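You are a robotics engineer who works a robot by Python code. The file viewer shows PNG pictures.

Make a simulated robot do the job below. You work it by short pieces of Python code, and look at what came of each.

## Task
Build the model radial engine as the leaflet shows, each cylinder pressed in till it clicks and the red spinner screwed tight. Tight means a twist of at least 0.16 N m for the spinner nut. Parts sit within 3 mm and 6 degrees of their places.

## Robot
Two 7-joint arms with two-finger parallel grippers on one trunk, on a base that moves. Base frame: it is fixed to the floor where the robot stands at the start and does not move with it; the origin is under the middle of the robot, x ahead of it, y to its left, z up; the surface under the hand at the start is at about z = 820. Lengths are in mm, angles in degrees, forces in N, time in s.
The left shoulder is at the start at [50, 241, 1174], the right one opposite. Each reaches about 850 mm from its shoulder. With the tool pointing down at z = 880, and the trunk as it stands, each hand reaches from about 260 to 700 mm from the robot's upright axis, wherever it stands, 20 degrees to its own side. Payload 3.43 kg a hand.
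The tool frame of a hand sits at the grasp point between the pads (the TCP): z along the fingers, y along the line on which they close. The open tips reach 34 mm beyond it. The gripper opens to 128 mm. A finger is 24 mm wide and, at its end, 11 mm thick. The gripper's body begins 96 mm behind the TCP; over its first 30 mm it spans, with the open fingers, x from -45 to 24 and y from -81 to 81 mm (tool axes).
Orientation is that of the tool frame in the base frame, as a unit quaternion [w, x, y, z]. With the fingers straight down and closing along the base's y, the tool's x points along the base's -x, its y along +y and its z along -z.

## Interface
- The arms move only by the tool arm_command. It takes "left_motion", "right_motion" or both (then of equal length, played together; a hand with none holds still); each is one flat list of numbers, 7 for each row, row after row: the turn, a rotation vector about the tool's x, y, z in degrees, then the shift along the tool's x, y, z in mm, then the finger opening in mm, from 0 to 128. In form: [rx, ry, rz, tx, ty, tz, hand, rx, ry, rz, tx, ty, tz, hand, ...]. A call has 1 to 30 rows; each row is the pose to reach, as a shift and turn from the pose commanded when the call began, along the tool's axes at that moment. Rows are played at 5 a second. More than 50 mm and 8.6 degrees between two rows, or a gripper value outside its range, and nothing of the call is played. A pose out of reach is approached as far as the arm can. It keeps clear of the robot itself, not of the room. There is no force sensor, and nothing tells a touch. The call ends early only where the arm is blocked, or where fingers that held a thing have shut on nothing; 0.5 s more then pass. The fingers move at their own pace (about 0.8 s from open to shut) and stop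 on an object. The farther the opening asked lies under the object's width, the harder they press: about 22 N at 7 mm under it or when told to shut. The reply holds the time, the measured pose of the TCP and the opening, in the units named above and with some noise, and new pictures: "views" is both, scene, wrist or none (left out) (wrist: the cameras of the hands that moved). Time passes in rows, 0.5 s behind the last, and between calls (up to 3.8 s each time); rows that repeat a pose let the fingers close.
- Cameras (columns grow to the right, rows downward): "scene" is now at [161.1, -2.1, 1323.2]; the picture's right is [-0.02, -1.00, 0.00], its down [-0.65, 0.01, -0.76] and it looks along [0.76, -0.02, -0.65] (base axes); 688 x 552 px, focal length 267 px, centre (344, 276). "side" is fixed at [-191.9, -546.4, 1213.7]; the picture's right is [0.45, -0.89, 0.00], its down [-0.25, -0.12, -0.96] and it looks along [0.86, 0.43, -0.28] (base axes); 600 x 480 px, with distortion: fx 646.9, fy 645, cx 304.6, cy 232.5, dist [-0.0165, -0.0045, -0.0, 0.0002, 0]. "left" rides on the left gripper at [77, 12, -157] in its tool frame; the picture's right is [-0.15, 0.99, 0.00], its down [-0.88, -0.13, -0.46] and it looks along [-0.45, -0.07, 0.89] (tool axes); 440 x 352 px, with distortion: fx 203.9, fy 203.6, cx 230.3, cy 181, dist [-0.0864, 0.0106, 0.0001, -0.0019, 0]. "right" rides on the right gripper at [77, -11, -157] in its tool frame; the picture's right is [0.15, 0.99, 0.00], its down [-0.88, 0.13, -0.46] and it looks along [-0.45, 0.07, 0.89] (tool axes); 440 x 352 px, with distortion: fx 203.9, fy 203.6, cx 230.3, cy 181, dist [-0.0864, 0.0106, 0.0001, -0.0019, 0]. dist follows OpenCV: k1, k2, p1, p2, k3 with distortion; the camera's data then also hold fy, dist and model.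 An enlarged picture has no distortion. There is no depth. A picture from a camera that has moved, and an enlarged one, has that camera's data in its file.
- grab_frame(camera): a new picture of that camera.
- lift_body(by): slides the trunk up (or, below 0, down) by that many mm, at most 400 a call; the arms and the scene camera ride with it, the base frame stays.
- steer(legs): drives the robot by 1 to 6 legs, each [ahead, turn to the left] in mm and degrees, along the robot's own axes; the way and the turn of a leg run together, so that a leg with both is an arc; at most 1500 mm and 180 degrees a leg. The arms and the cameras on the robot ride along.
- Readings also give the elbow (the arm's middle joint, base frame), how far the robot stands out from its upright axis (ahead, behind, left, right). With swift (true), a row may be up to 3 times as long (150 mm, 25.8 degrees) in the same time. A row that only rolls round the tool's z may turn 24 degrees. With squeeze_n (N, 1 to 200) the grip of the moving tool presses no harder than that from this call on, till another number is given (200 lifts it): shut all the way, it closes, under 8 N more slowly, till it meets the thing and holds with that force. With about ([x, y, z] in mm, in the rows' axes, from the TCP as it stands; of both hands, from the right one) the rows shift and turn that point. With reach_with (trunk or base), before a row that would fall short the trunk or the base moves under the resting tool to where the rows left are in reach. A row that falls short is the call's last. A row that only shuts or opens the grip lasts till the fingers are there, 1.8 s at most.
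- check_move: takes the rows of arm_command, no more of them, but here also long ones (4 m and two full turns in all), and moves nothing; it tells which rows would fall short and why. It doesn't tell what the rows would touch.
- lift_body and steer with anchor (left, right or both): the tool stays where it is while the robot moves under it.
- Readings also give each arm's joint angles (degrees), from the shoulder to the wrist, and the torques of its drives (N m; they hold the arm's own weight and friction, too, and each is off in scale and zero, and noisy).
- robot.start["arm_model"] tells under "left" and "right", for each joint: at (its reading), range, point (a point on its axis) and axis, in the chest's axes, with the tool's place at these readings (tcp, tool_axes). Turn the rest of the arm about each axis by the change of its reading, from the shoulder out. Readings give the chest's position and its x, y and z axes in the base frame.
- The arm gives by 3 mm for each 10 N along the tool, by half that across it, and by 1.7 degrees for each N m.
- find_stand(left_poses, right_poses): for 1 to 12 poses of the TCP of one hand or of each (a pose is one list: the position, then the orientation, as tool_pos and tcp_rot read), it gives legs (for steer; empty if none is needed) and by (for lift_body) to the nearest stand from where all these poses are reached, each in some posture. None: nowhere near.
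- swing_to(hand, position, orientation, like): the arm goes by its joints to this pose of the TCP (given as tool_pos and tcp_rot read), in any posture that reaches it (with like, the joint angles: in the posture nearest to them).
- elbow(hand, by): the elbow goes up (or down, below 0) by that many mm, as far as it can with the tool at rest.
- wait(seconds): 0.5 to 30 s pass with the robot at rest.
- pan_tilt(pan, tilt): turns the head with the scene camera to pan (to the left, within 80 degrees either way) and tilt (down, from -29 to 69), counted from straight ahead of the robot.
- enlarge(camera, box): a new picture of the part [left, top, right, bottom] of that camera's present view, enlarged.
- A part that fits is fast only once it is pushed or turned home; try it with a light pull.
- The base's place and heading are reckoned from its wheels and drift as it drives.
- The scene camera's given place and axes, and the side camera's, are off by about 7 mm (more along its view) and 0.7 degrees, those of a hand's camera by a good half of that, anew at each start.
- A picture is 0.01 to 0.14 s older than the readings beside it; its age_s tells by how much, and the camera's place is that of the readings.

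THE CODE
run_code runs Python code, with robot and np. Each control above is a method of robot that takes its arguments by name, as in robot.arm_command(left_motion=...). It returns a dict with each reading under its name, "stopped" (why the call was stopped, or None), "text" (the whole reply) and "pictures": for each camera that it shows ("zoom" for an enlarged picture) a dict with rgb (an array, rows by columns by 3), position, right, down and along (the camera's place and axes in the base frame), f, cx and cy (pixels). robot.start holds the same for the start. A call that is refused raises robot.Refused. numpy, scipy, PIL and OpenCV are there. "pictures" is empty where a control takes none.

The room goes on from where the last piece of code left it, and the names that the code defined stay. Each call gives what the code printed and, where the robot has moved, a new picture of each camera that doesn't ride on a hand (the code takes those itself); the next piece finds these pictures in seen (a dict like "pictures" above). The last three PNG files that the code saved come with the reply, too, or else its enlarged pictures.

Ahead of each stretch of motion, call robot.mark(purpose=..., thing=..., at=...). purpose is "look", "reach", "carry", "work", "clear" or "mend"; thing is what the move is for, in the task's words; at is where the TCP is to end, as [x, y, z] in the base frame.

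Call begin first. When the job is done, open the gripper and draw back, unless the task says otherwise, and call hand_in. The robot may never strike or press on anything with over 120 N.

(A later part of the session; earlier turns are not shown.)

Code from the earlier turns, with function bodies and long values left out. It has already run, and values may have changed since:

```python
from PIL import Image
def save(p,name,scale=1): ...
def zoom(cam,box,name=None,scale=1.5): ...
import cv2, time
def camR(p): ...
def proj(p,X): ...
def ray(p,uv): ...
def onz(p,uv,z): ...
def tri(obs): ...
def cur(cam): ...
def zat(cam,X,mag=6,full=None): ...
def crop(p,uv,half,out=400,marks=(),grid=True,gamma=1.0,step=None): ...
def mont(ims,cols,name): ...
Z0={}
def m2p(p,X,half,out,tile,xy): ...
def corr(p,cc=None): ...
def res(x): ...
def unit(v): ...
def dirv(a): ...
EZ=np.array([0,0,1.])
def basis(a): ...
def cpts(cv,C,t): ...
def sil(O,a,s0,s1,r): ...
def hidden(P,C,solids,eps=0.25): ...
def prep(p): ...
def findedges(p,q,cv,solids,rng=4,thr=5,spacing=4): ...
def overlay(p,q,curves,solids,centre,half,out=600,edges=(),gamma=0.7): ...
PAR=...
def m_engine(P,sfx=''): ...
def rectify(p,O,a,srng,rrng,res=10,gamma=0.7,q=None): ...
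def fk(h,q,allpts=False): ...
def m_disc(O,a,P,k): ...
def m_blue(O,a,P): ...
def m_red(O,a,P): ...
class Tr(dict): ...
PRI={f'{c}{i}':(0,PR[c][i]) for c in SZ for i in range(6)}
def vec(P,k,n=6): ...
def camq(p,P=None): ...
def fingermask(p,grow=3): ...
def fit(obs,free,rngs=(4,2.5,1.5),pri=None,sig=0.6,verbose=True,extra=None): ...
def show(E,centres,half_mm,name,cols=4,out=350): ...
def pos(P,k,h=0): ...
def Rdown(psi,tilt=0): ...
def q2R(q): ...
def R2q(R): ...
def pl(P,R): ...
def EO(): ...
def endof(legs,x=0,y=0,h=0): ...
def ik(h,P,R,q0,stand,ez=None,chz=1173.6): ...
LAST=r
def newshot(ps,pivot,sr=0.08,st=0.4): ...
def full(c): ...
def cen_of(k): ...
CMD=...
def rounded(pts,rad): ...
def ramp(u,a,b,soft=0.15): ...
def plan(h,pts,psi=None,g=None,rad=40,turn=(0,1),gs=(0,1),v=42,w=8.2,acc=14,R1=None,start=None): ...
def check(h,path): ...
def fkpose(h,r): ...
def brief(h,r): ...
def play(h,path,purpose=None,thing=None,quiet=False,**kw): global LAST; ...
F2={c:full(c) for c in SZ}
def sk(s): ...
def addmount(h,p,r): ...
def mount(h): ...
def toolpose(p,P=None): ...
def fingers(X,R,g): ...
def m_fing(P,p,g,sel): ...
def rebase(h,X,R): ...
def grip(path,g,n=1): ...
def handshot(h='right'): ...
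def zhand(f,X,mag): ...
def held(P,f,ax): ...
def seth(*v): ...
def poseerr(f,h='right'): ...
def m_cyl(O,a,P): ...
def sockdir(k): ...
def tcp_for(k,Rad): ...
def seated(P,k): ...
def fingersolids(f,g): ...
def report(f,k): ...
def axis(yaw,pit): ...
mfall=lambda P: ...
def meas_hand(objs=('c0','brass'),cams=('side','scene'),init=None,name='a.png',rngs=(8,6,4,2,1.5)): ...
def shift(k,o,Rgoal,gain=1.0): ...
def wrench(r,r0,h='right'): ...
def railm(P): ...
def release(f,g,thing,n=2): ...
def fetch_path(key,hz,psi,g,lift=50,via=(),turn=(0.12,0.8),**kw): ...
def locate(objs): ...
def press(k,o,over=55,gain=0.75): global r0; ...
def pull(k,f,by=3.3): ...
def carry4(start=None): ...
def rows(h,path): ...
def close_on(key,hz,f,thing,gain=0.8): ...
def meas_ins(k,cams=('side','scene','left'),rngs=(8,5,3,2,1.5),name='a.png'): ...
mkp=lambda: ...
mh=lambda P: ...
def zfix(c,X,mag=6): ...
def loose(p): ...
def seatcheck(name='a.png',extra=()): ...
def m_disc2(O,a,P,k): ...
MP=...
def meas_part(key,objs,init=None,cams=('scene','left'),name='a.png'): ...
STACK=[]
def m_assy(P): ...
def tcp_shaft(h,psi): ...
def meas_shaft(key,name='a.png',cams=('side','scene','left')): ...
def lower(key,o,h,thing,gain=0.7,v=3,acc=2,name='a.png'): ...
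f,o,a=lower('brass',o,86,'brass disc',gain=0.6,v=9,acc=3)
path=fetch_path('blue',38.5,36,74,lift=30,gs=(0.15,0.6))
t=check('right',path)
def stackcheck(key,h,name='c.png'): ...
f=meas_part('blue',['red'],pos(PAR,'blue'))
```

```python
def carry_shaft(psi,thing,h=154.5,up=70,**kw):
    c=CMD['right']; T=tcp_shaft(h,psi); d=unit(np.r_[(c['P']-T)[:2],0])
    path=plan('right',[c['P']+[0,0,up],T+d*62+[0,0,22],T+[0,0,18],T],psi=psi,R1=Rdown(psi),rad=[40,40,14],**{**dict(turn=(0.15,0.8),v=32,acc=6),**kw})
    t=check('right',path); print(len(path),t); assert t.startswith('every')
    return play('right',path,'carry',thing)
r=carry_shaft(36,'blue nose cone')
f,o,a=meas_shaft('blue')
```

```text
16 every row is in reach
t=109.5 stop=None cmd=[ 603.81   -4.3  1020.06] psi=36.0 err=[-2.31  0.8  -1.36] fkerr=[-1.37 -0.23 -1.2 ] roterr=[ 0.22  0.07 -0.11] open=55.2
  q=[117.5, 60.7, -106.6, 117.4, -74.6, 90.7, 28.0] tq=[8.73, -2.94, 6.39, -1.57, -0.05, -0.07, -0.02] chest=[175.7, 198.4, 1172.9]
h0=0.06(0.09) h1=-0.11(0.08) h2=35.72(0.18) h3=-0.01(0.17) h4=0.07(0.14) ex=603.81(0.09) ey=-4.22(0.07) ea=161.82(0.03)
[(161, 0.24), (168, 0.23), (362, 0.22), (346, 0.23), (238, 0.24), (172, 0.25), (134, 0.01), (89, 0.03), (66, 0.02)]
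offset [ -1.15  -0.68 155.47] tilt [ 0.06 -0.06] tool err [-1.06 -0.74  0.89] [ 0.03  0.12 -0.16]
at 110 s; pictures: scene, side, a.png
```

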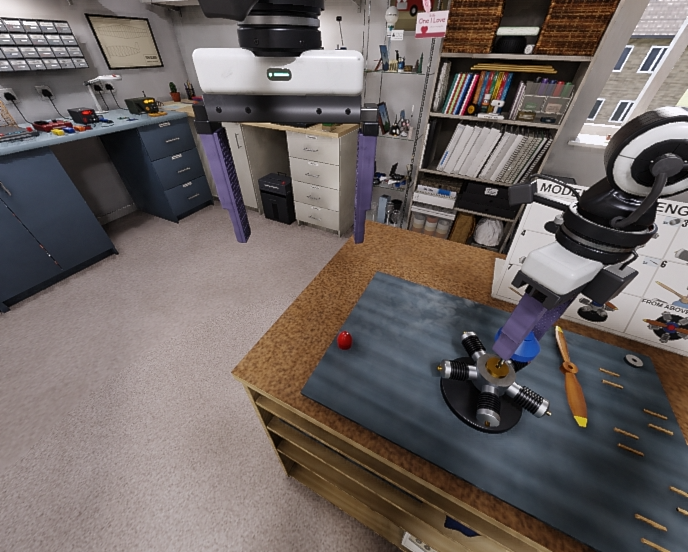

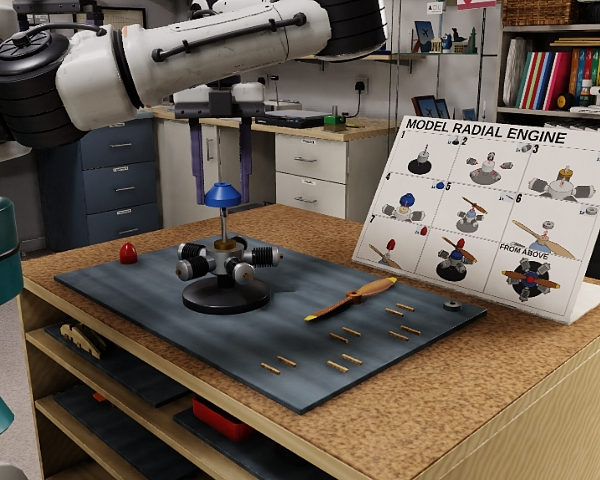

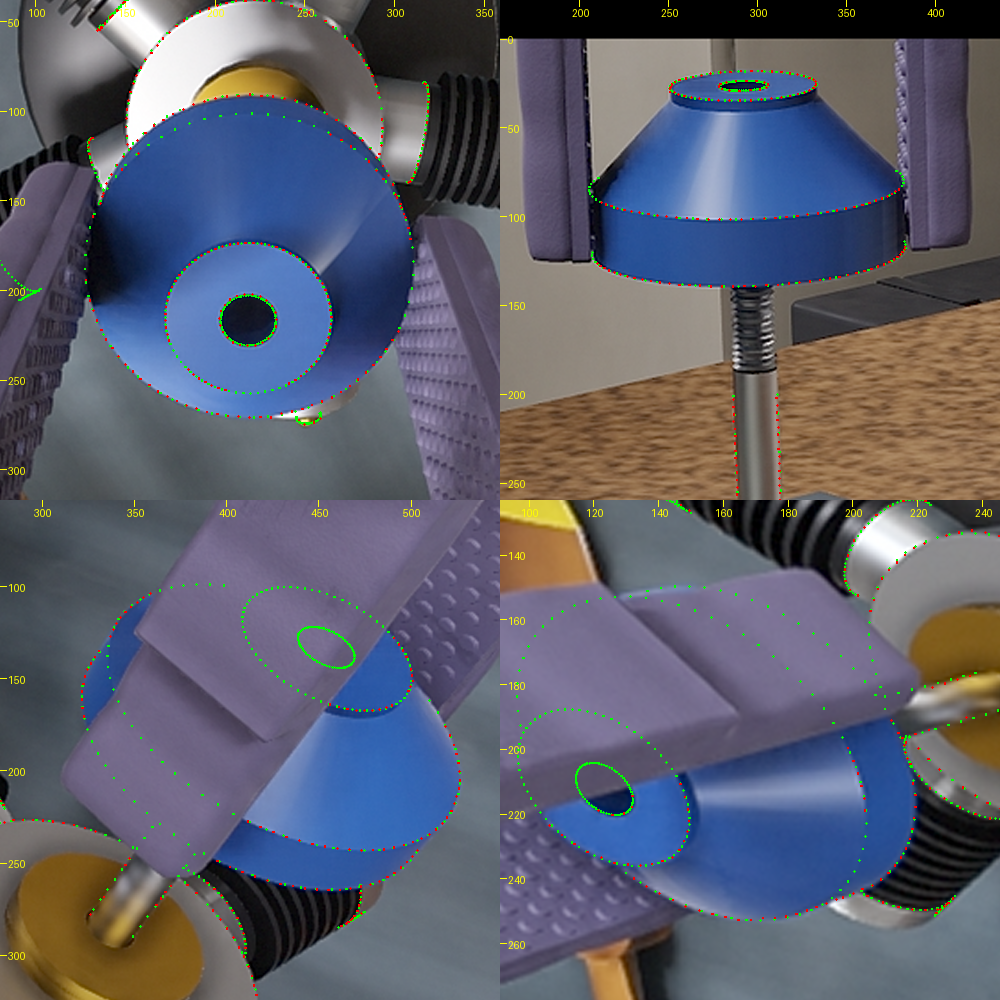

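```python
f,o,a=lower('blue',o,143,'blue nose cone',gain=0.5)
if o[2]<145.5 and np.hypot(*a[:2])<0.03 and np.hypot(*o[:2])<1.5: f,o,a=lower('blue',o,133,'blue nose cone',gain=0.55,name='b.png')
```

```text
t=110.9 stop=None cmd=[ 604.38   -3.96 1007.59] psi=36.0 err=[-0.78 -0.24 -2.29] fkerr=[ 0.3   0.13 -1.53] roterr=[ 0.22  0.07 -0.11] open=55.2
  q=[115.9, 60.6, -107.2, 117.6, -76.3, 89.2, 28.1] tq=[9.21, -2.26, 5.86, -1.51, -0.01, -0.05, -0.07] chest=[175.6, 198.3, 1172.9]
force change [-0.17 -0.35  0.21]
h0=0.06(0.08) h1=-0.09(0.08) h2=35.71(0.16) h3=-0.06(0.17) h4=0.07(0.14) ex=603.81(0.09) ey=-4.22(0.06) ea=161.80(0.03)
[(176, 0.24), (182, 0.23), (360, 0.22), (327, 0.23), (212, 0.22), (167, 0.22), (133, 0.01), (86, 0.22), (60, 0.23)]
offset [  0.77  -0.07 142.31] tilt [ 0.03 -0.04] tool err [ 0.27 -0.47  0.19] [ 0.05  0.12 -0.17]
t=112.2 stop=None cmd=[603.96  -3.93 998.28] psi=36.0 err=[ 0.34  0.13 -1.58] fkerr=[-0.57 -0.76 -2.11] roterr=[ 0.22  0.07 -0.11] open=55.2
  q=[114.8, 61.1, -107.7, 118.3, -77.5, 88.1, 28.3] tq=[8.48, -2.88, 5.8, -1.85, -0.01, 0.04, -0.02] chest=[175.6, 198.4, 1172.9]
force change [-0.01 -0.06 -1.15]
h0=0.11(0.08) h1=-0.12(0.08) h2=35.65(0.15) h3=-0.14(0.17) h4=0.09(0.14) ex=603.81(0.09) ey=-4.21(0.07) ea=161.84(0.03)
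[(176, 0.24), (192, 0.23), (352, 0.21), (307, 0.23), (202, 0.24), (171, 0.25), (130, 0.02), (84, 0.24), (60, 0.24)]
offset [ -0.13  -0.77 132.82] tilt [-0.04 -0.07] tool err [-0.23 -1.29 -0.05] [ 0.13  0.12 -0.13]
at 112 s; pictures: scene, side, a.png, b.png
```

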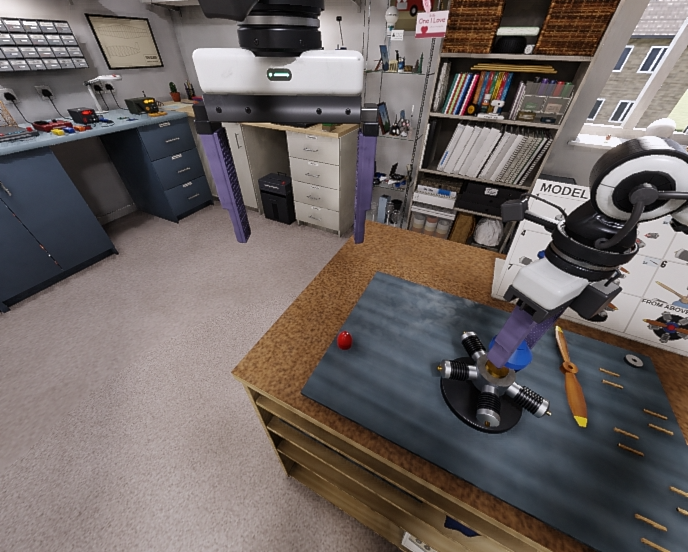

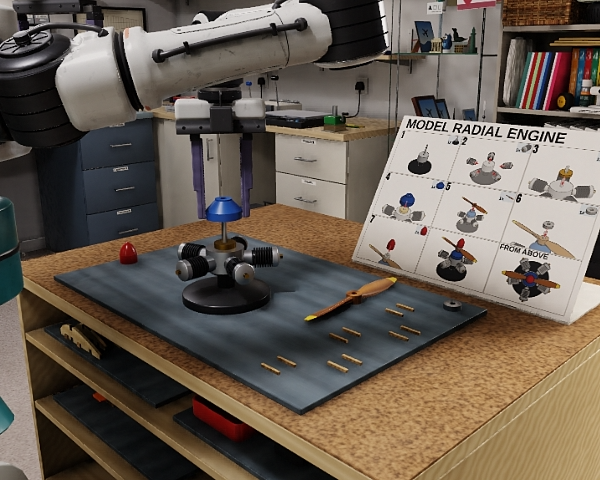

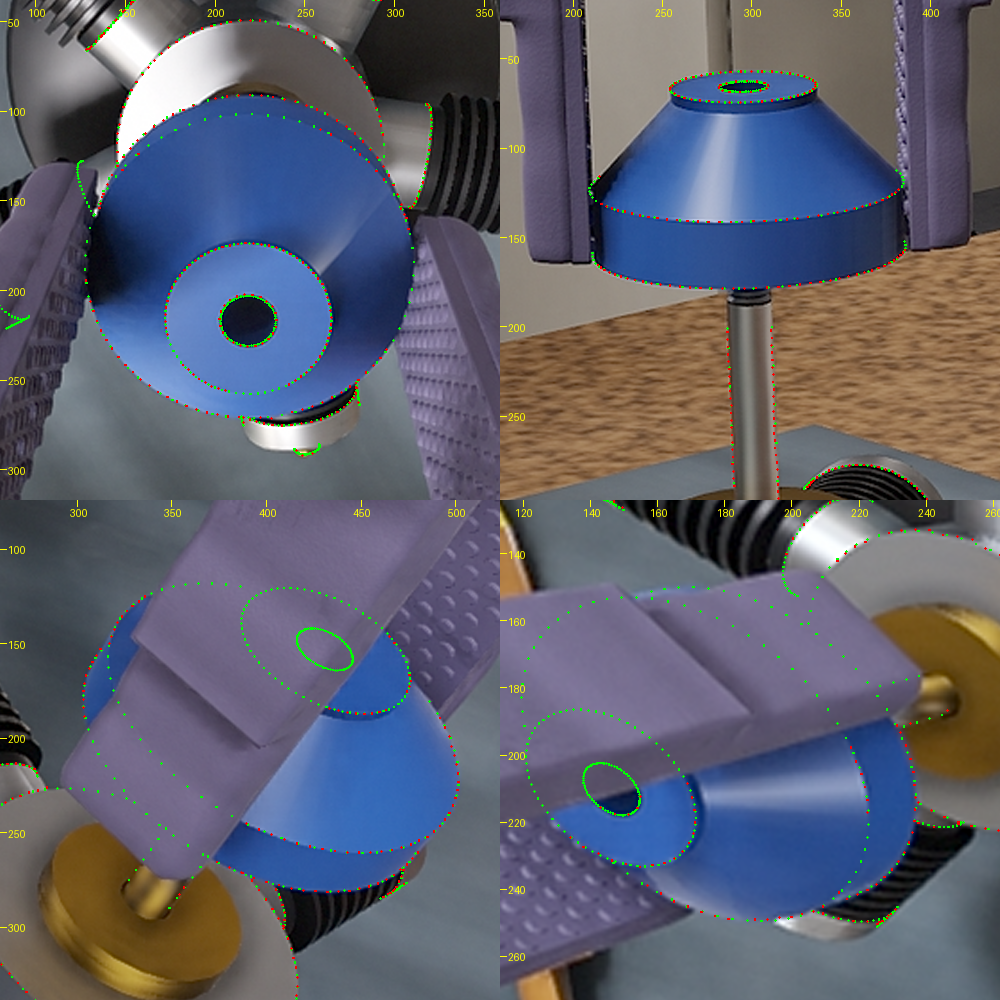

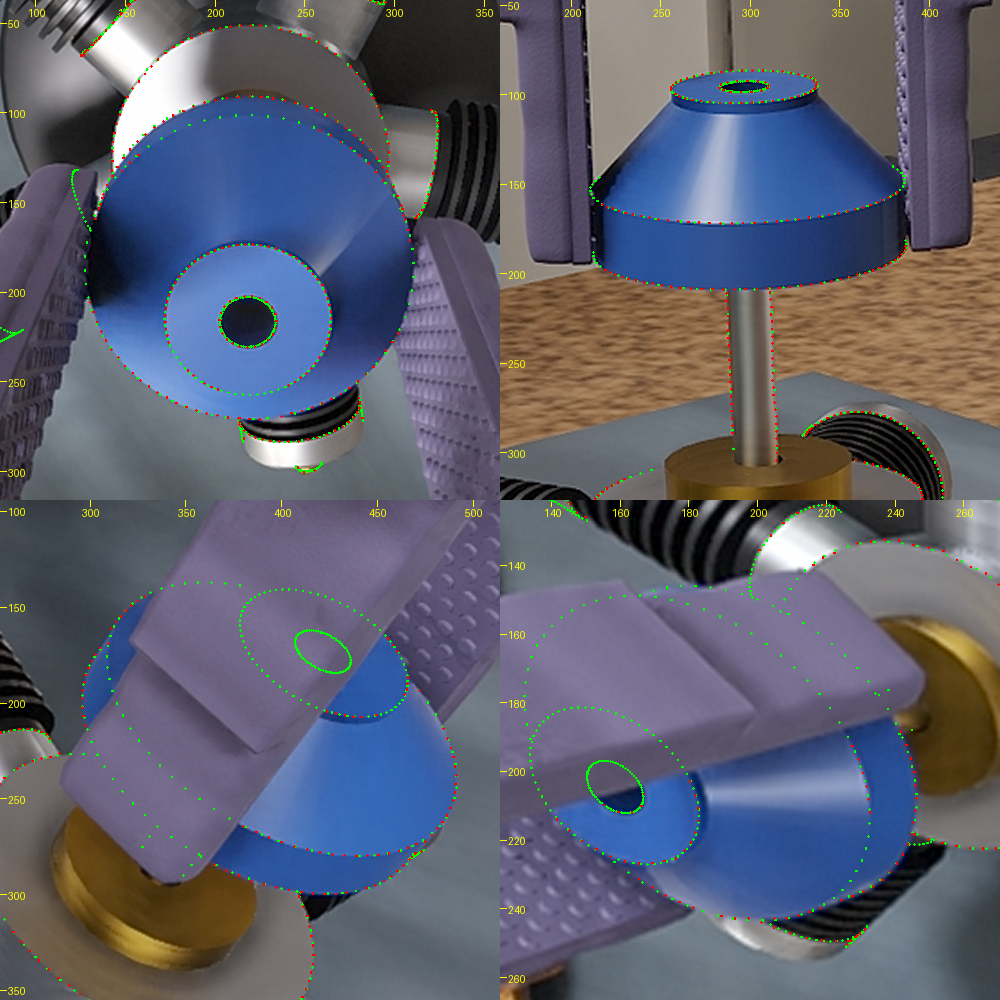

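```python
f,o,a=lower('blue',o,121,'blue nose cone',gain=0.55)
if o[2]<123 and np.hypot(*a[:2])<0.03 and np.hypot(*o[:2])<1.0: f,o,a=lower('blue',o,89.5,'blue nose cone',gain=0.5,v=6,acc=2,name='b.png')
```

```text
t=113.4 stop=None cmd=[604.03  -3.5  986.45] psi=36.0 err=[ 0.27 -0.1  -1.75] fkerr=[ 0.26  0.02 -1.41] roterr=[ 0.22  0.07 -0.11] open=55.2
  q=[113.4, 60.9, -108.2, 118.5, -78.9, 86.8, 28.5] tq=[8.96, -2.77, 6.09, -1.67, -0.08, -0.11, -0.02] chest=[175.7, 198.3, 1172.9]
force change [0.38 0.37 0.8 ]
h0=0.11(0.08) h1=-0.13(0.08) h2=35.65(0.15) h3=-0.04(0.17) h4=0.05(0.14) ex=603.82(0.09) ey=-4.22(0.07) ea=161.81(0.03)
[(173, 0.24), (173, 0.23), (334, 0.21), (309, 0.22), (201, 0.24), (168, 0.22), (134, 0.01), (86, 0.13), (58, 0.23)]
offset [  0.77   0.11 121.46] tilt [ 0.04 -0.07] tool err [ 0.61 -0.82  0.42] [ 0.07  0.1  -0.16]
t=115.5 stop=None cmd=[603.64  -3.56 954.49] psi=36.0 err=[-0.04  0.66 -2.69] fkerr=[ 0.59  0.36 -2.46] roterr=[ 0.22  0.07 -0.11] open=55.2
  q=[109.4, 61.0, -109.9, 119.2, -83.1, 83.0, 29.2] tq=[9.21, -1.79, 6.28, -1.06, -0.11, -0.15, -0.05] chest=[175.7, 198.3, 1172.9]
force change [-0.09 -0.15  0.66]
h0=0.08(0.08) h1=-0.08(0.08) h2=35.68(0.12) h3=-0.19(0.18) h4=-0.01(0.16) ex=603.83(0.09) ey=-4.21(0.07) ea=161.82(0.03)
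[(182, 0.25), (169, 0.23), (273, 0.21), (280, 0.24), (175, 0.25), (139, 0.22), (116, 0.05), (77, 0.23), (49, 0.02)]
offset [ 0.52  0.33 88.31] tilt [0.04 0.06] tool err [ 0.77 -0.5  -0.75] [ 0.1   0.15 -0.12]
at 116 s; pictures: scene, side, a.png, b.png
```

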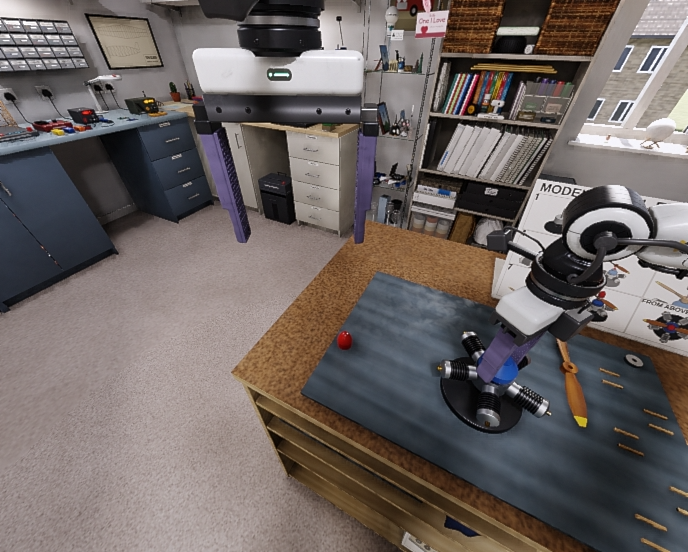

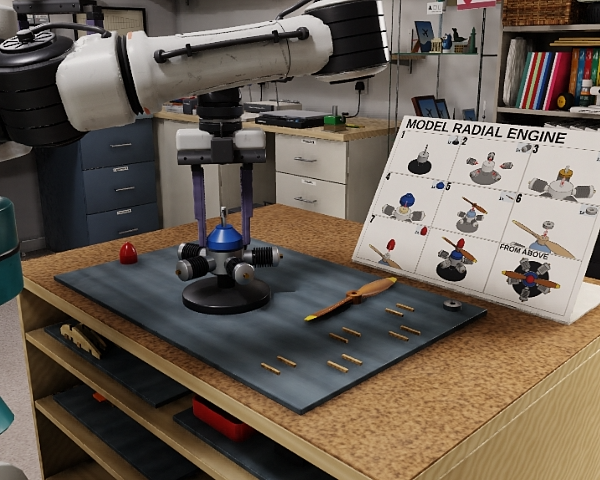

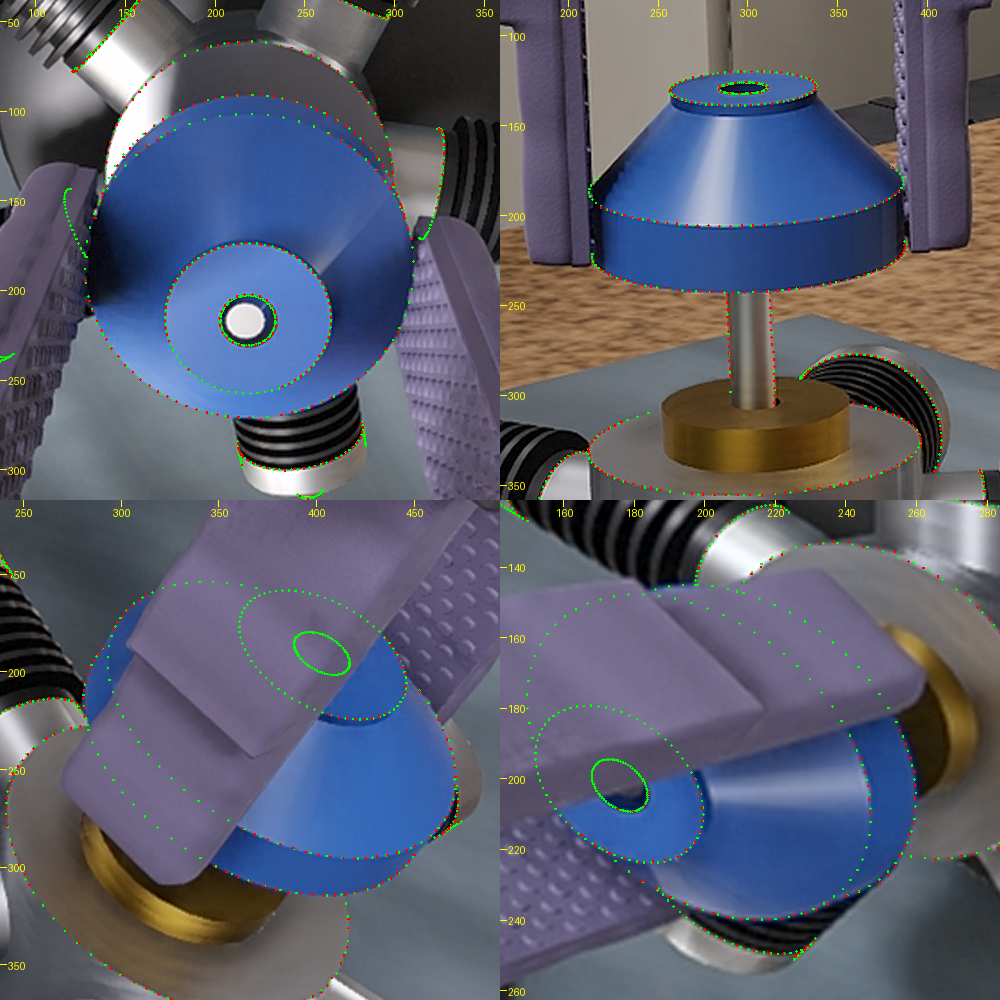

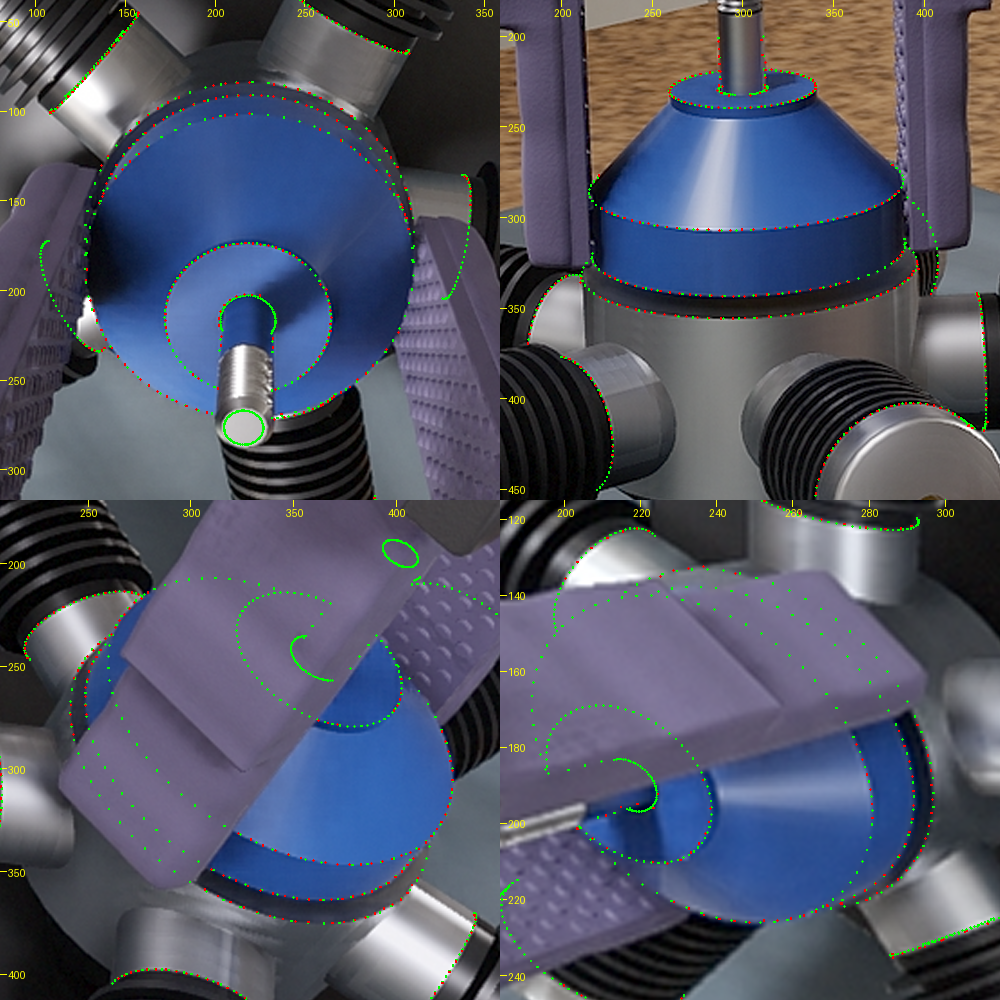

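```python
f,o,a=lower('blue',o,84.2,'blue nose cone',gain=0.6)
# rectify the leaflet
qs=camq(full('side')); A=onz(qs,(351,259),PAR['mz']-6); B=onz(qs,(567,322),PAR['mz']-6); print(A,B,np.degrees(np.arctan2(*(A-B)[1::-1])))
top=np.array([1027.84-6,-148.8-1,1085.12+1.5]); ex_=-dirv(71.8); up=top-A; up=unit(up-ex_*(up@ex_)); nrm=np.cross(ex_,up); print(up)
d=ray(qs,(530,280)); Cc=qs['position']+d*((A-qs['position'])@nrm)/(d@nrm)
p=zfix('side',Cc,6); S,T=np.meshgrid(np.arange(-70,70,.125),np.arange(-55,55,.125))
uv=proj(camq(p),Cc+np.outer(S.ravel(),ex_)-np.outer(T.ravel(),up)).astype(np.float32).reshape(*S.shape,2)
Image.fromarray(cv2.remap((255*(p['rgb']/255.)**.7).astype(np.uint8),uv[...,0],uv[...,1],cv2.INTER_CUBIC)).save('b.png')
```

```text
t=116.4 stop=None cmd=[603.33  -3.76 950.38] psi=36.0 err=[0.57 1.66 0.02] fkerr=[-0.15  0.36 -0.99] roterr=[ 0.14 -0.07 -0.11] open=55.2
  q=[109.1, 61.2, -110.0, 119.6, -83.6, 82.7, 29.5] tq=[7.86, -1.92, 5.39, -0.14, 0.63, -0.06, -0.06] chest=[175.8, 198.3, 1172.9]
force change [-2.73  0.84 -2.  ]
h0=0.12(0.08) h1=-0.09(0.08) h2=35.67(0.12) h3=-0.11(0.17) h4=0.08(0.16) ex=603.81(0.09) ey=-4.22(0.07) ea=161.82(0.03)
[(183, 0.25), (168, 0.22), (262, 0.22), (286, 0.25), (164, 0.25), (142, 0.19), (99, 0.04), (76, 0.21), (48, 0.24)]
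offset [-0.44  0.41 85.68] tilt [-0.15 -0.03] tool err [-0.02 -0.24  0.72] [ 0.08 -0.02 -0.14]
[889.02 -97.97 823.76] [ 757.52 -497.83  823.76] 71.79463356651841
[ 0.45 -0.15  0.88]
at 116 s; pictures: scene, side, a.png, b.png
```

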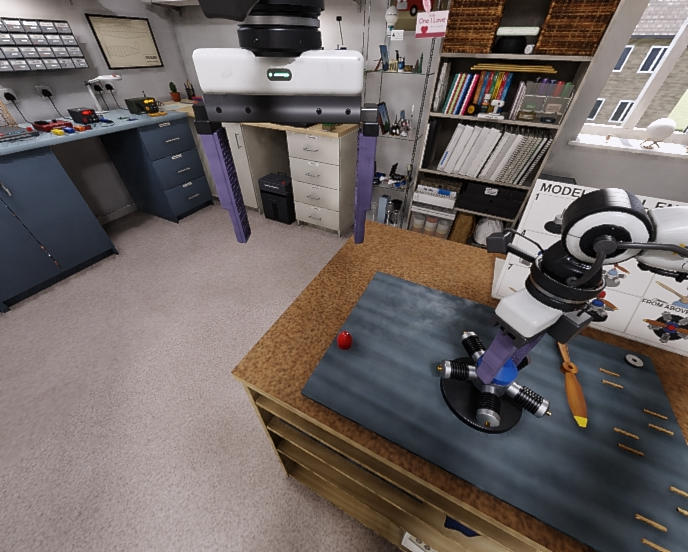

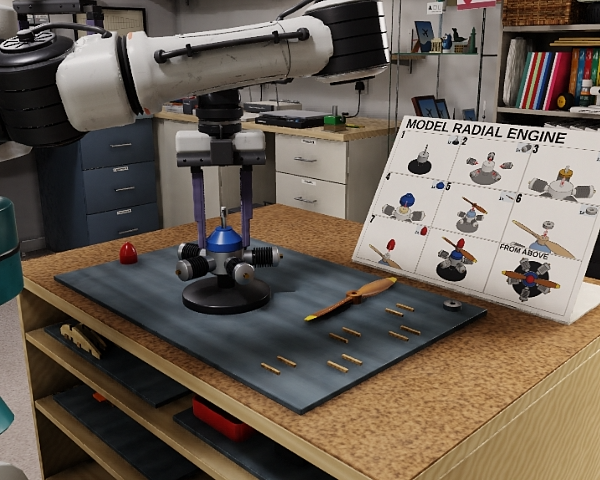

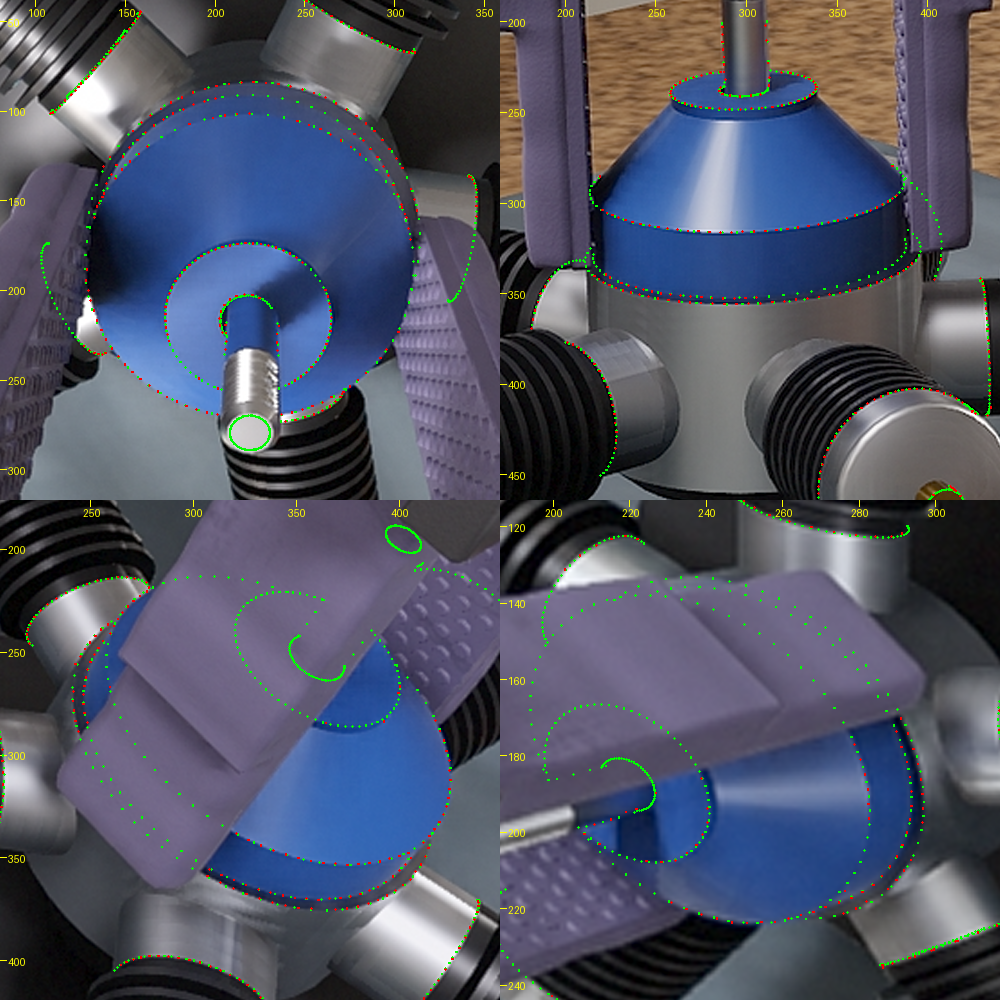

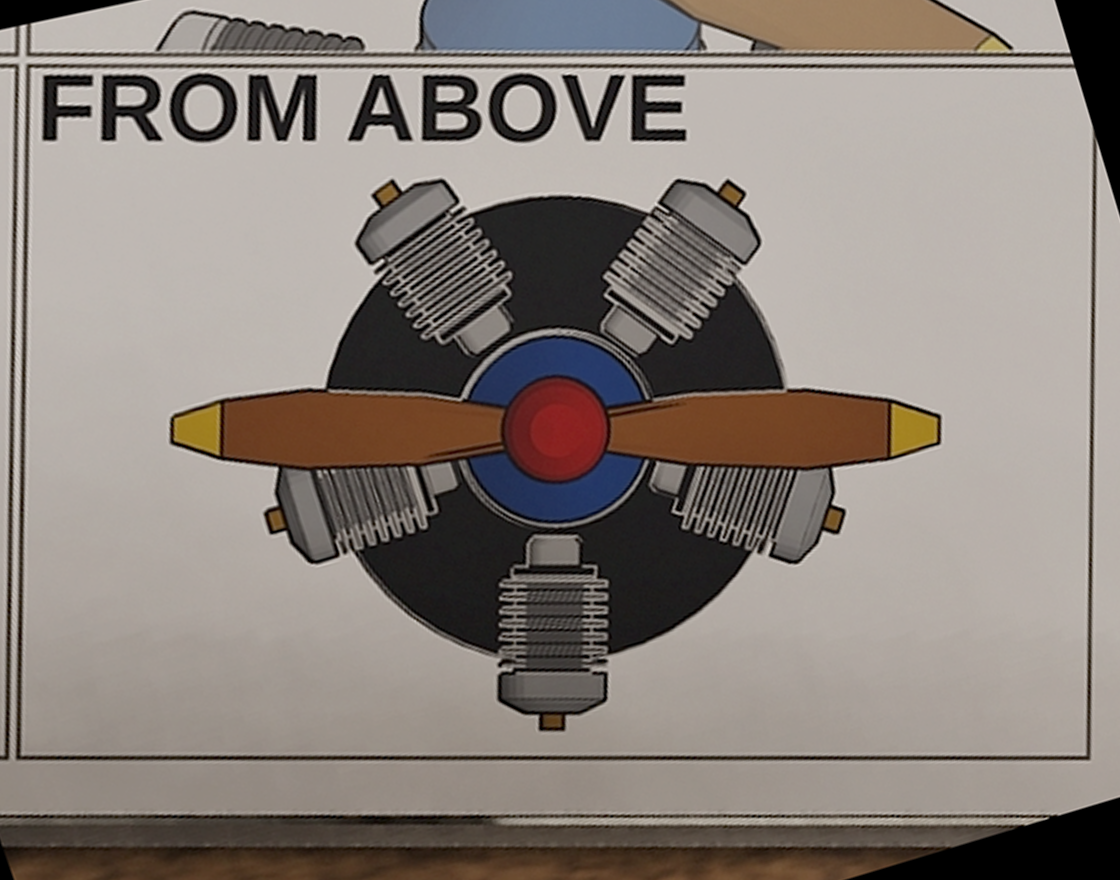

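```python
def prop_angle(p,C,ang0,R0=106):
    q=camq(p); hsv=cv2.cvtColor(np.asarray(p['rgb']).astype(np.uint8),cv2.COLOR_RGB2HSV); m=(hsv[...,0]>21)&(hsv[...,0]<36)&(hsv[...,1]>120)&(hsv[...,2]>50)
    vv,uu=np.nonzero(m); out=[]
    if not len(uu): return out
    X=np.array([onz(q,(u,v),C[2]) for u,v in zip(uu,vv)])-C; rr=np.linalg.norm(X[:,:2],axis=1)
    for s in(0,180):
        da=(np.degrees(np.arctan2(X[:,1],X[:,0]))-ang0-s+180)%360-180; ok=(abs(da)<45)&(abs(rr-R0)<16)
        if ok.sum()>10: out.append((round(float(ang0+da[ok].mean()),2),round(float(rr[ok].mean()),1),int(ok.sum())))
    return out
pa=prop_angle(zfix('scene',pos(PAR,'prop',7),4),pos(PAR,'prop',7),-18.2); print(pa)
PA=np.mean([x[0] for x in pa]); assert abs(PA+18.2)<3
release(f,70,'blue nose cone',1)
path=fetch_path('prop',39,PA,43,lift=78,gs=(0.4,0.75),turn=(0.18,0.8)); t=check('right',path); print(len(path),t); assert t.startswith('every')
r=play('right',path,'reach','propeller')
f,obs=locate(['prop','washer']); save(f,'b.png',1.5)
stackcheck('blue',85)
```

```text
[(-14.02, 106.2, 1432)]
Traceback (most recent call last):
  File "code69", line 12, in <module>
    PA=np.mean([x[0] for x in pa]); assert abs(PA+18.2)<3
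                                           ^^^^^^^^^^^^^^
AssertionError
at 116 s; pictures: 605_zoom.png
```

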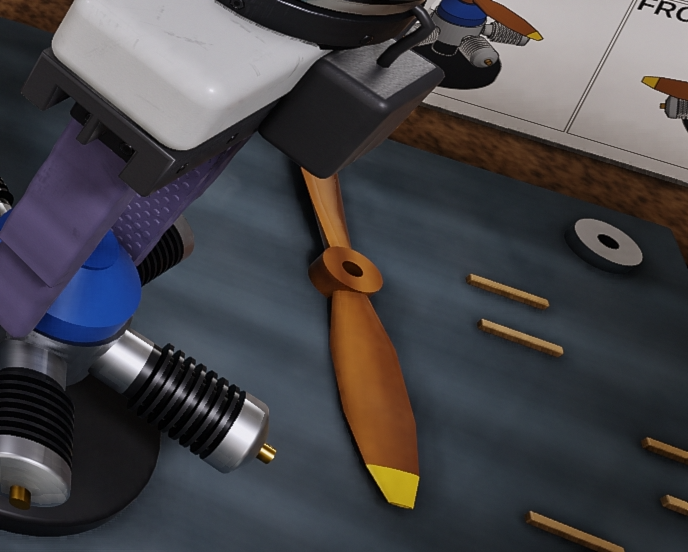

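```python
print('side now',prop_angle(zfix('side',pos(PAR,'prop',7),4),pos(PAR,'prop',7),-16))
print('hand, before the fall',prop_angle(F2['right'],pos(PAR,'prop',7),-16))
print('scene, start',prop_angle(Z0['prop','scene'],pos(PAR,'prop',7),-16))
```

```text
side now [(-14.46, 108.5, 349), (-14.28, 105.3, 555)]
hand, before the fall [(-13.96, 107.4, 131), (-14.22, 106.6, 206)]
scene, start [(-13.88, 108.3, 345), (-14.02, 106.1, 1135)]
at 116 s; pictures: 607_zoom.png
```

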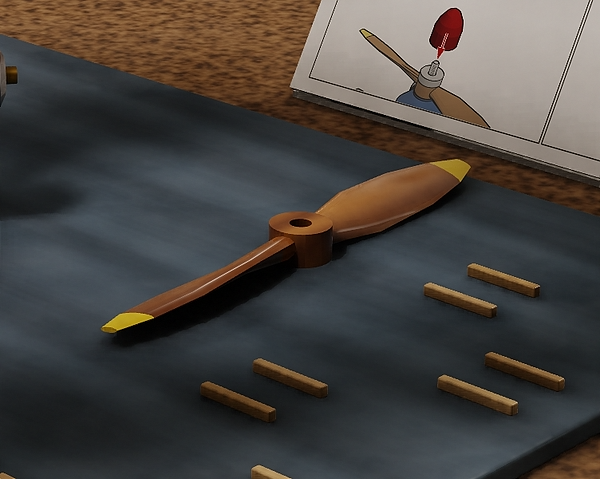

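```python
PA=-14.05
release(f,70,'blue nose cone',1)
path=fetch_path('prop',39,PA,43,lift=78,gs=(0.4,0.75),turn=(0.18,0.8)); t=check('right',path); print(len(path),t); assert t.startswith('every')
r=play('right',path,'reach','propeller')
f,obs=locate(['prop','washer'])
stackcheck('blue',85); STACK.append(('blue',85))
r=close_on('prop',36,f,'propeller',0.95)
f=meas_part('prop',['washer'],pos(PAR,'prop'),cams=('side','scene'))
print(prop_angle(f,pos(PAR,'prop',7),-14))
```

```text
15 every row is in reach
t=120.4 stop=None cmd=[ 678.75 -191.46  868.76] psi=-14.0 err=[ 0.75 -0.94 -1.26] fkerr=[-0.82 -0.26 -1.99] roterr=[ 0.23 -0.03  0.38] open=42.6
  q=[101.8, 73.6, -117.4, 92.6, -87.2, 73.7, 40.5] tq=[8.58, -1.53, 6.18, -0.67, -0.06, -0.09, -0.01] chest=[175.6, 198.3, 1173.1]

[(90, 0.25), (96, 0.21)]
tool err [-0.61 -0.73 -0.25] [ 0.15 -0.01  0.28]
ex=603.79(0.08) ey=-4.23(0.06) ea=161.80(0.03) kx=-0.40(0.10) ky=0.43(0.09) kz=85.03(0.07) ka=-0.04(0.21) kb=0.04(0.18)
[(329, 0.2), (330, 0.24), (224, 0.25), (129, 0.13), (182, 0.16), (112, 0.17)]
correction [ 0.61  0.73 -2.75]
t=121.5 stop=None cmd=[ 679.33 -190.77  866.14] psi=-14.0 err=[-0.93  0.27 -1.94] fkerr=[ 0.09  0.95 -1.78] roterr=[ 0.23 -0.03 -0.09] open=24.1
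  q=[101.4, 73.2, -117.4, 92.4, -87.2, 73.2, 41.1] tq=[8.45, -1.76, 6.47, -0.73, -0.09, 0.0, -0.01] chest=[175.6, 198.3, 1173.0]

[(99, 0.06)]
tool err [-0.4  -0.57 -0.91] [ 0.15  0.09 -0.17]
expected [-0.07  0.   35.47  0.    0.    0.  ]
h0=0.33(0.12) h1=-0.00(0.15) h2=34.86(0.06) h3=-1.20(0.56) h4=0.30(0.40)
[(87, 0.11), (26, 0.25), (38, 0.02)]
[(-13.31, 108.1, 332)]
at 122 s; pictures: scene, side, c.png, a.png
```

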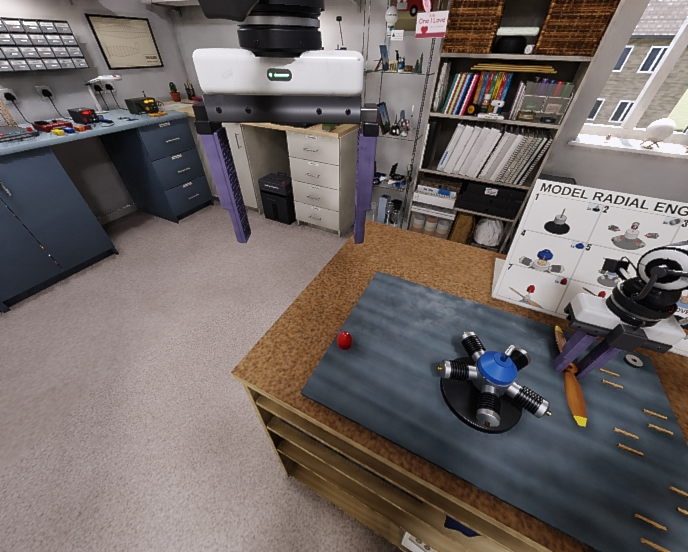

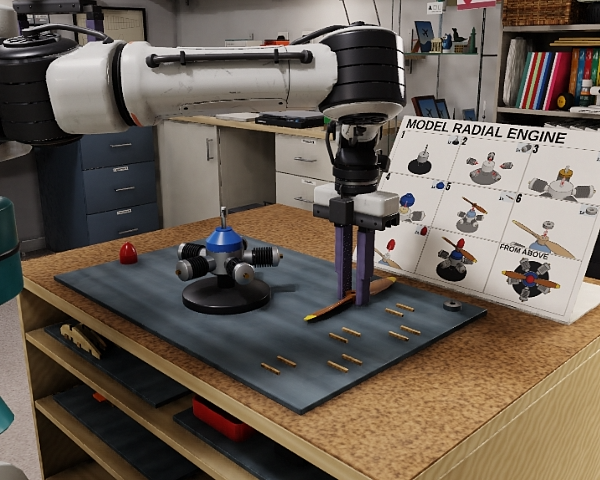

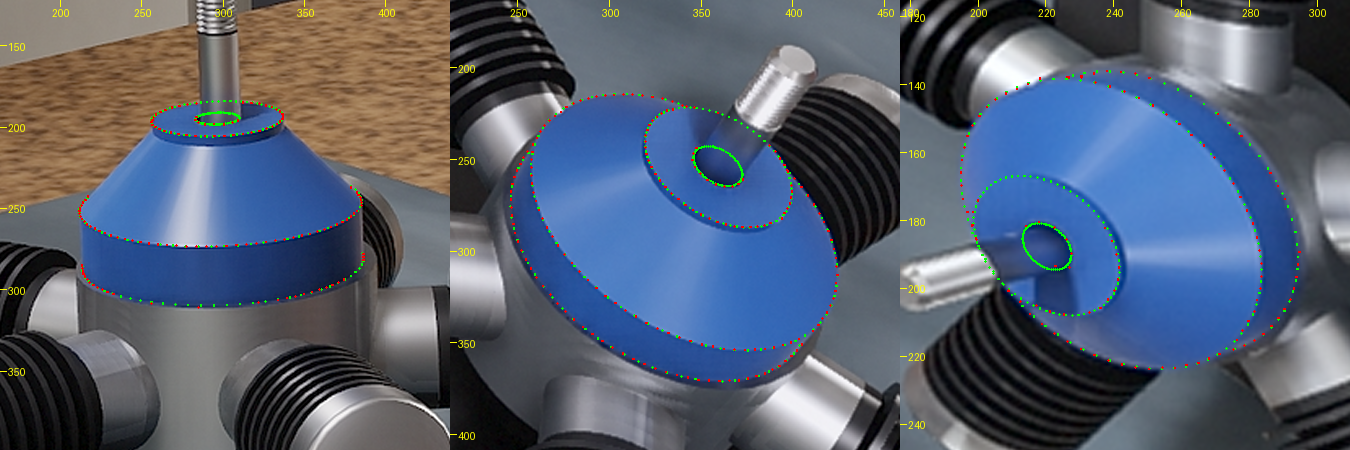

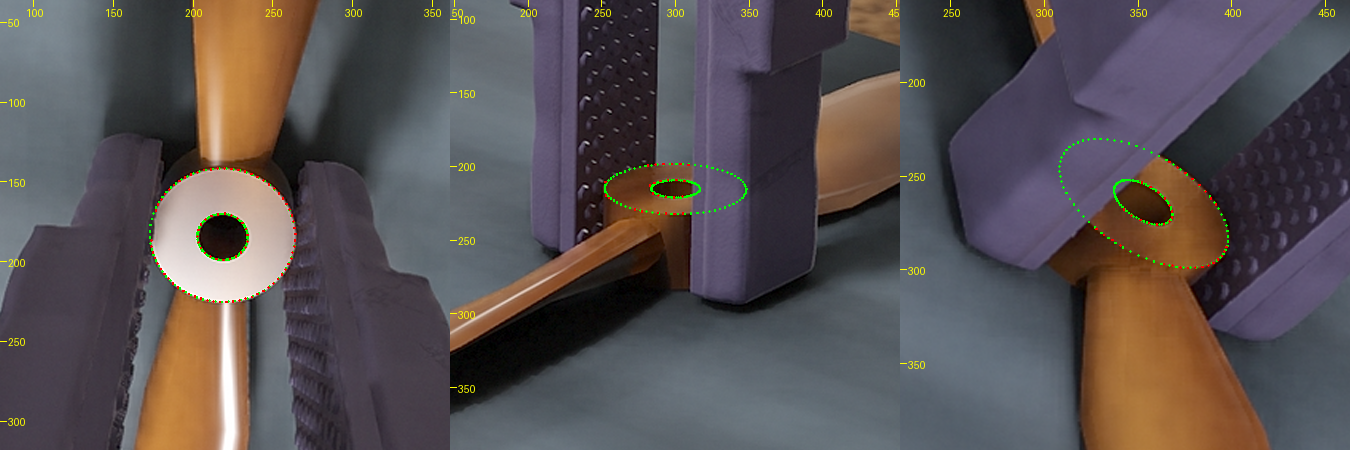

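```python
PAR.update(h3=0.,h4=0.)
c=CMD['right']; psi=71.5; T=tcp_shaft(154.5,psi)
path=plan('right',[c['P']+[0,0,150],T+[0,0,22],T],psi=psi,R1=Rdown(psi),rad=[80,17],turn=(0.2,0.88),v=30,w=7,acc=6)
mc=[]
for p in path:
    B=p['P']-[0,0,35]+np.outer(np.linspace(-117,117,60),dirv(p['psi']))-EO(); rr=np.linalg.norm(B[:,:2],axis=1)
    mc.append(round(float(min(np.maximum(rr-12-R_,B[:,2]-H_).min() for R_,H_ in((92,82),(30,115),(4,150))))))
t=check('right',path); print(len(path),t,mc); assert t.startswith('every') and min(mc[:-3])>12
r=play('right',path,'carry','propeller')
f,o,a=meas_shaft('prop')
def prop_pose():
    O=EO()+o+EZ*7; res=[]
    for c,m in(('side',2.8),('scene',2.6),('left',2.2)): res.append((c,prop_angle(zfix(c,O,m),O,71.8)))
    print(res)
prop_pose()
```

```text
22 every row is in reach [59, 59, 59, 59, 59, 67, 73, 74, 69, 67, 73, 77, 70, 51, 51, 40, 23, 23, 24, 16, 7, 4]
t=126.3 stop=None cmd=[ 603.69   -4.54 1019.12] psi=71.5 err=[ 0.91  1.04 -1.42] fkerr=[ 0.45  0.4  -1.46] roterr=[ 0.19  0.13 -0.05] open=24.1
  q=[115.3, 60.8, -104.4, 117.1, -75.4, 91.4, -7.5] tq=[8.83, -2.43, 5.95, -1.61, -0.04, -0.08, -0.04] chest=[175.6, 198.4, 1173.4]
h0=0.18(0.17) h1=0.02(0.21) h2=35.24(0.19) h3=-1.08(0.79) h4=-0.08(0.48) ex=603.83(0.09) ey=-4.19(0.07) ea=161.82(0.03)
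[(155, 0.25), (197, 0.23), (306, 0.22), (315, 0.24), (180, 0.24), (46, 0.24), (20, 0.05), (8, 0.25), (21, 0.24)]
offset [  0.82  -0.27 154.24] tilt [-0.88  0.19] tool err [ 0.96 -0.22  0.11] [ 0.23  0.12 -0.01]
[('side', [(71.06, 115.3, 51), (71.3, 105.7, 364)]), ('scene', [(71.59, 107.0, 330), (71.46, 106.8, 864)]), ('left', [(73.6, 105.7, 169), (70.41, 107.9, 345)])]
at 126 s; pictures: scene, side, a.png
```

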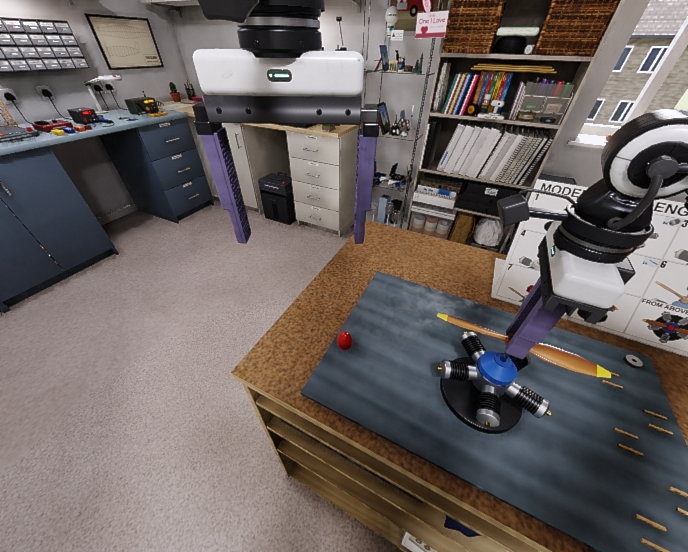

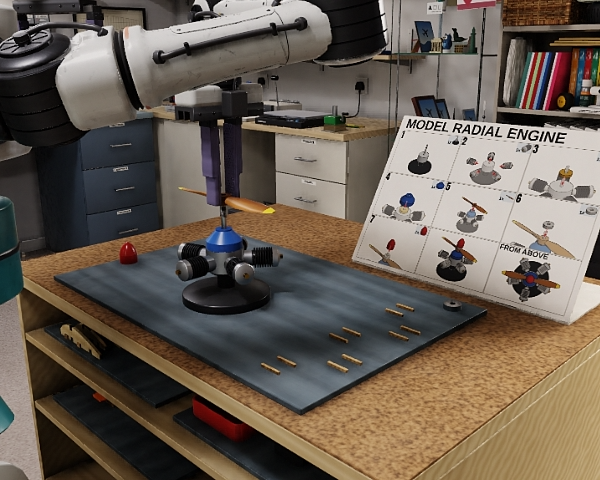

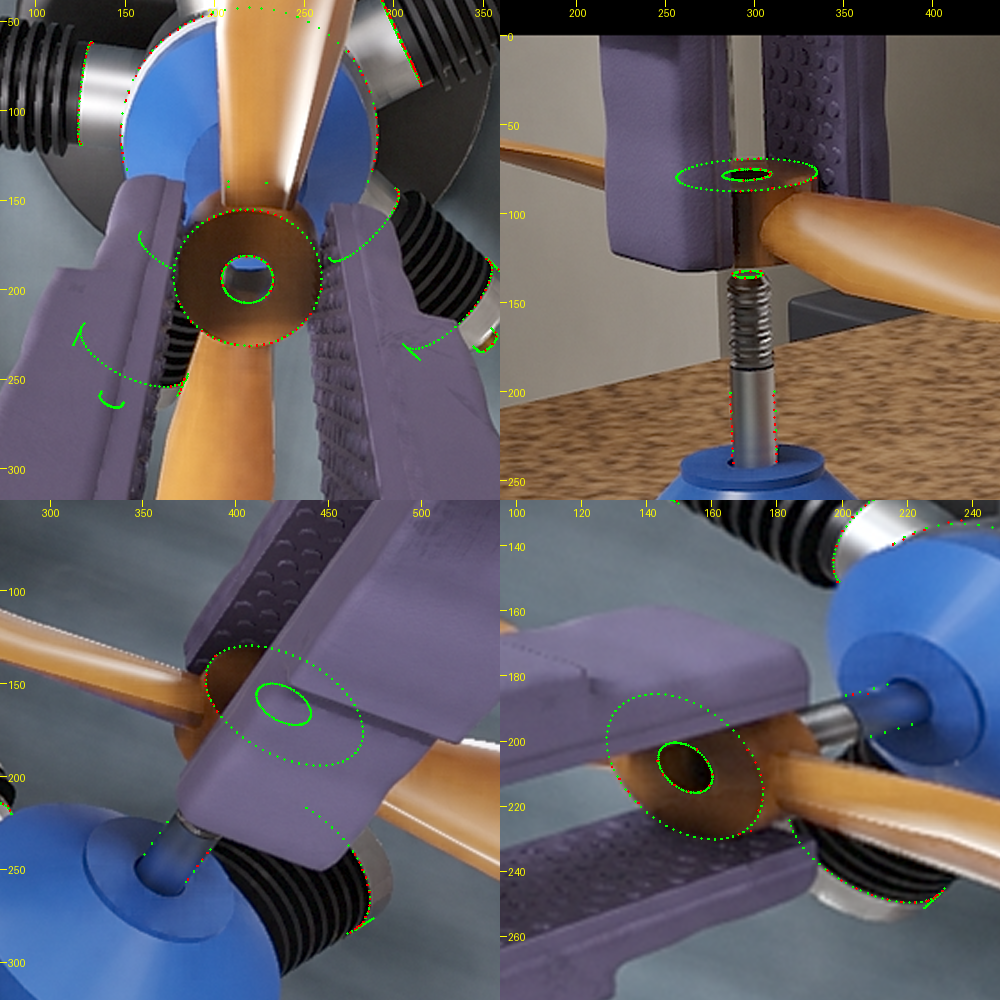

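```python
PRI['h3']=(0,0.4)
f,o,a=lower('prop',o,142,'propeller',gain=0.65)
if o[2]<145.5 and np.hypot(*a[:2])<0.04: f,o,a=lower('prop',o,114.8,'propeller',gain=0.5,v=6,name='b.png')
```

```text
t=127.8 stop=None cmd=[ 603.16   -4.37 1006.88] psi=71.5 err=[-0.66 -0.13 -1.68] fkerr=[-0.02 -0.13 -1.76] roterr=[ 0.35  0.11 -0.05] open=24.1
  q=[113.9, 61.2, -105.0, 118.0, -77.0, 90.0, -7.2] tq=[8.54, -2.59, 5.76, -1.78, -0.04, -0.04, -0.05] chest=[175.6, 198.3, 1173.4]
force change [ 0.01 -0.09 -0.67]
h0=0.20(0.17) h1=-0.20(0.13) h2=35.26(0.17) h3=-0.11(0.36) h4=0.19(0.49) ex=603.83(0.09) ey=-4.21(0.07) ea=161.81(0.03)
[(141, 0.25), (182, 0.24), (300, 0.22), (290, 0.24), (179, 0.24), (49, 0.22), (20, 0.23), (10, 0.13), (15, 0.04)]
offset [ -0.87  -0.28 141.75] tilt [-0.1  -0.27] tool err [-0.04 -0.45 -0.11] [ 0.12  0.06 -0.07]
t=129.6 stop=None cmd=[603.59  -4.23 979.93] psi=71.5 err=[ 0.21 -0.57  0.47] fkerr=[ 0.04 -0.25 -0.55] roterr=[ 0.35  0.11 -0.05] open=24.1
  q=[112.4, 61.4, -108.2, 118.7, -79.6, 86.2, -7.3] tq=[8.52, -1.49, 5.07, -1.9, -0.45, 0.59, -0.02] chest=[175.5, 198.6, 1173.3]
force change [ 0.27 -3.01 -0.3 ]
h0=0.23(0.31) h1=-0.14(0.15) h2=35.28(0.23) h3=-0.09(0.39) h4=0.29(0.90) ex=603.83(0.09) ey=-4.24(0.07) ea=161.81(0.03)
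[(165, 0.25), (189, 0.24), (288, 0.21), (276, 0.25), (183, 0.24), (39, 0.22), (6, 0.26), (8, 0.14), (3, 0.44)]
offset [  0.17  -0.43 116.06] tilt [ 0.04 -0.61] tool err [ 0.6  -0.92  1.17] [ 0.35  0.22 -0.04]
at 130 s; pictures: scene, side, a.png, b.png
```

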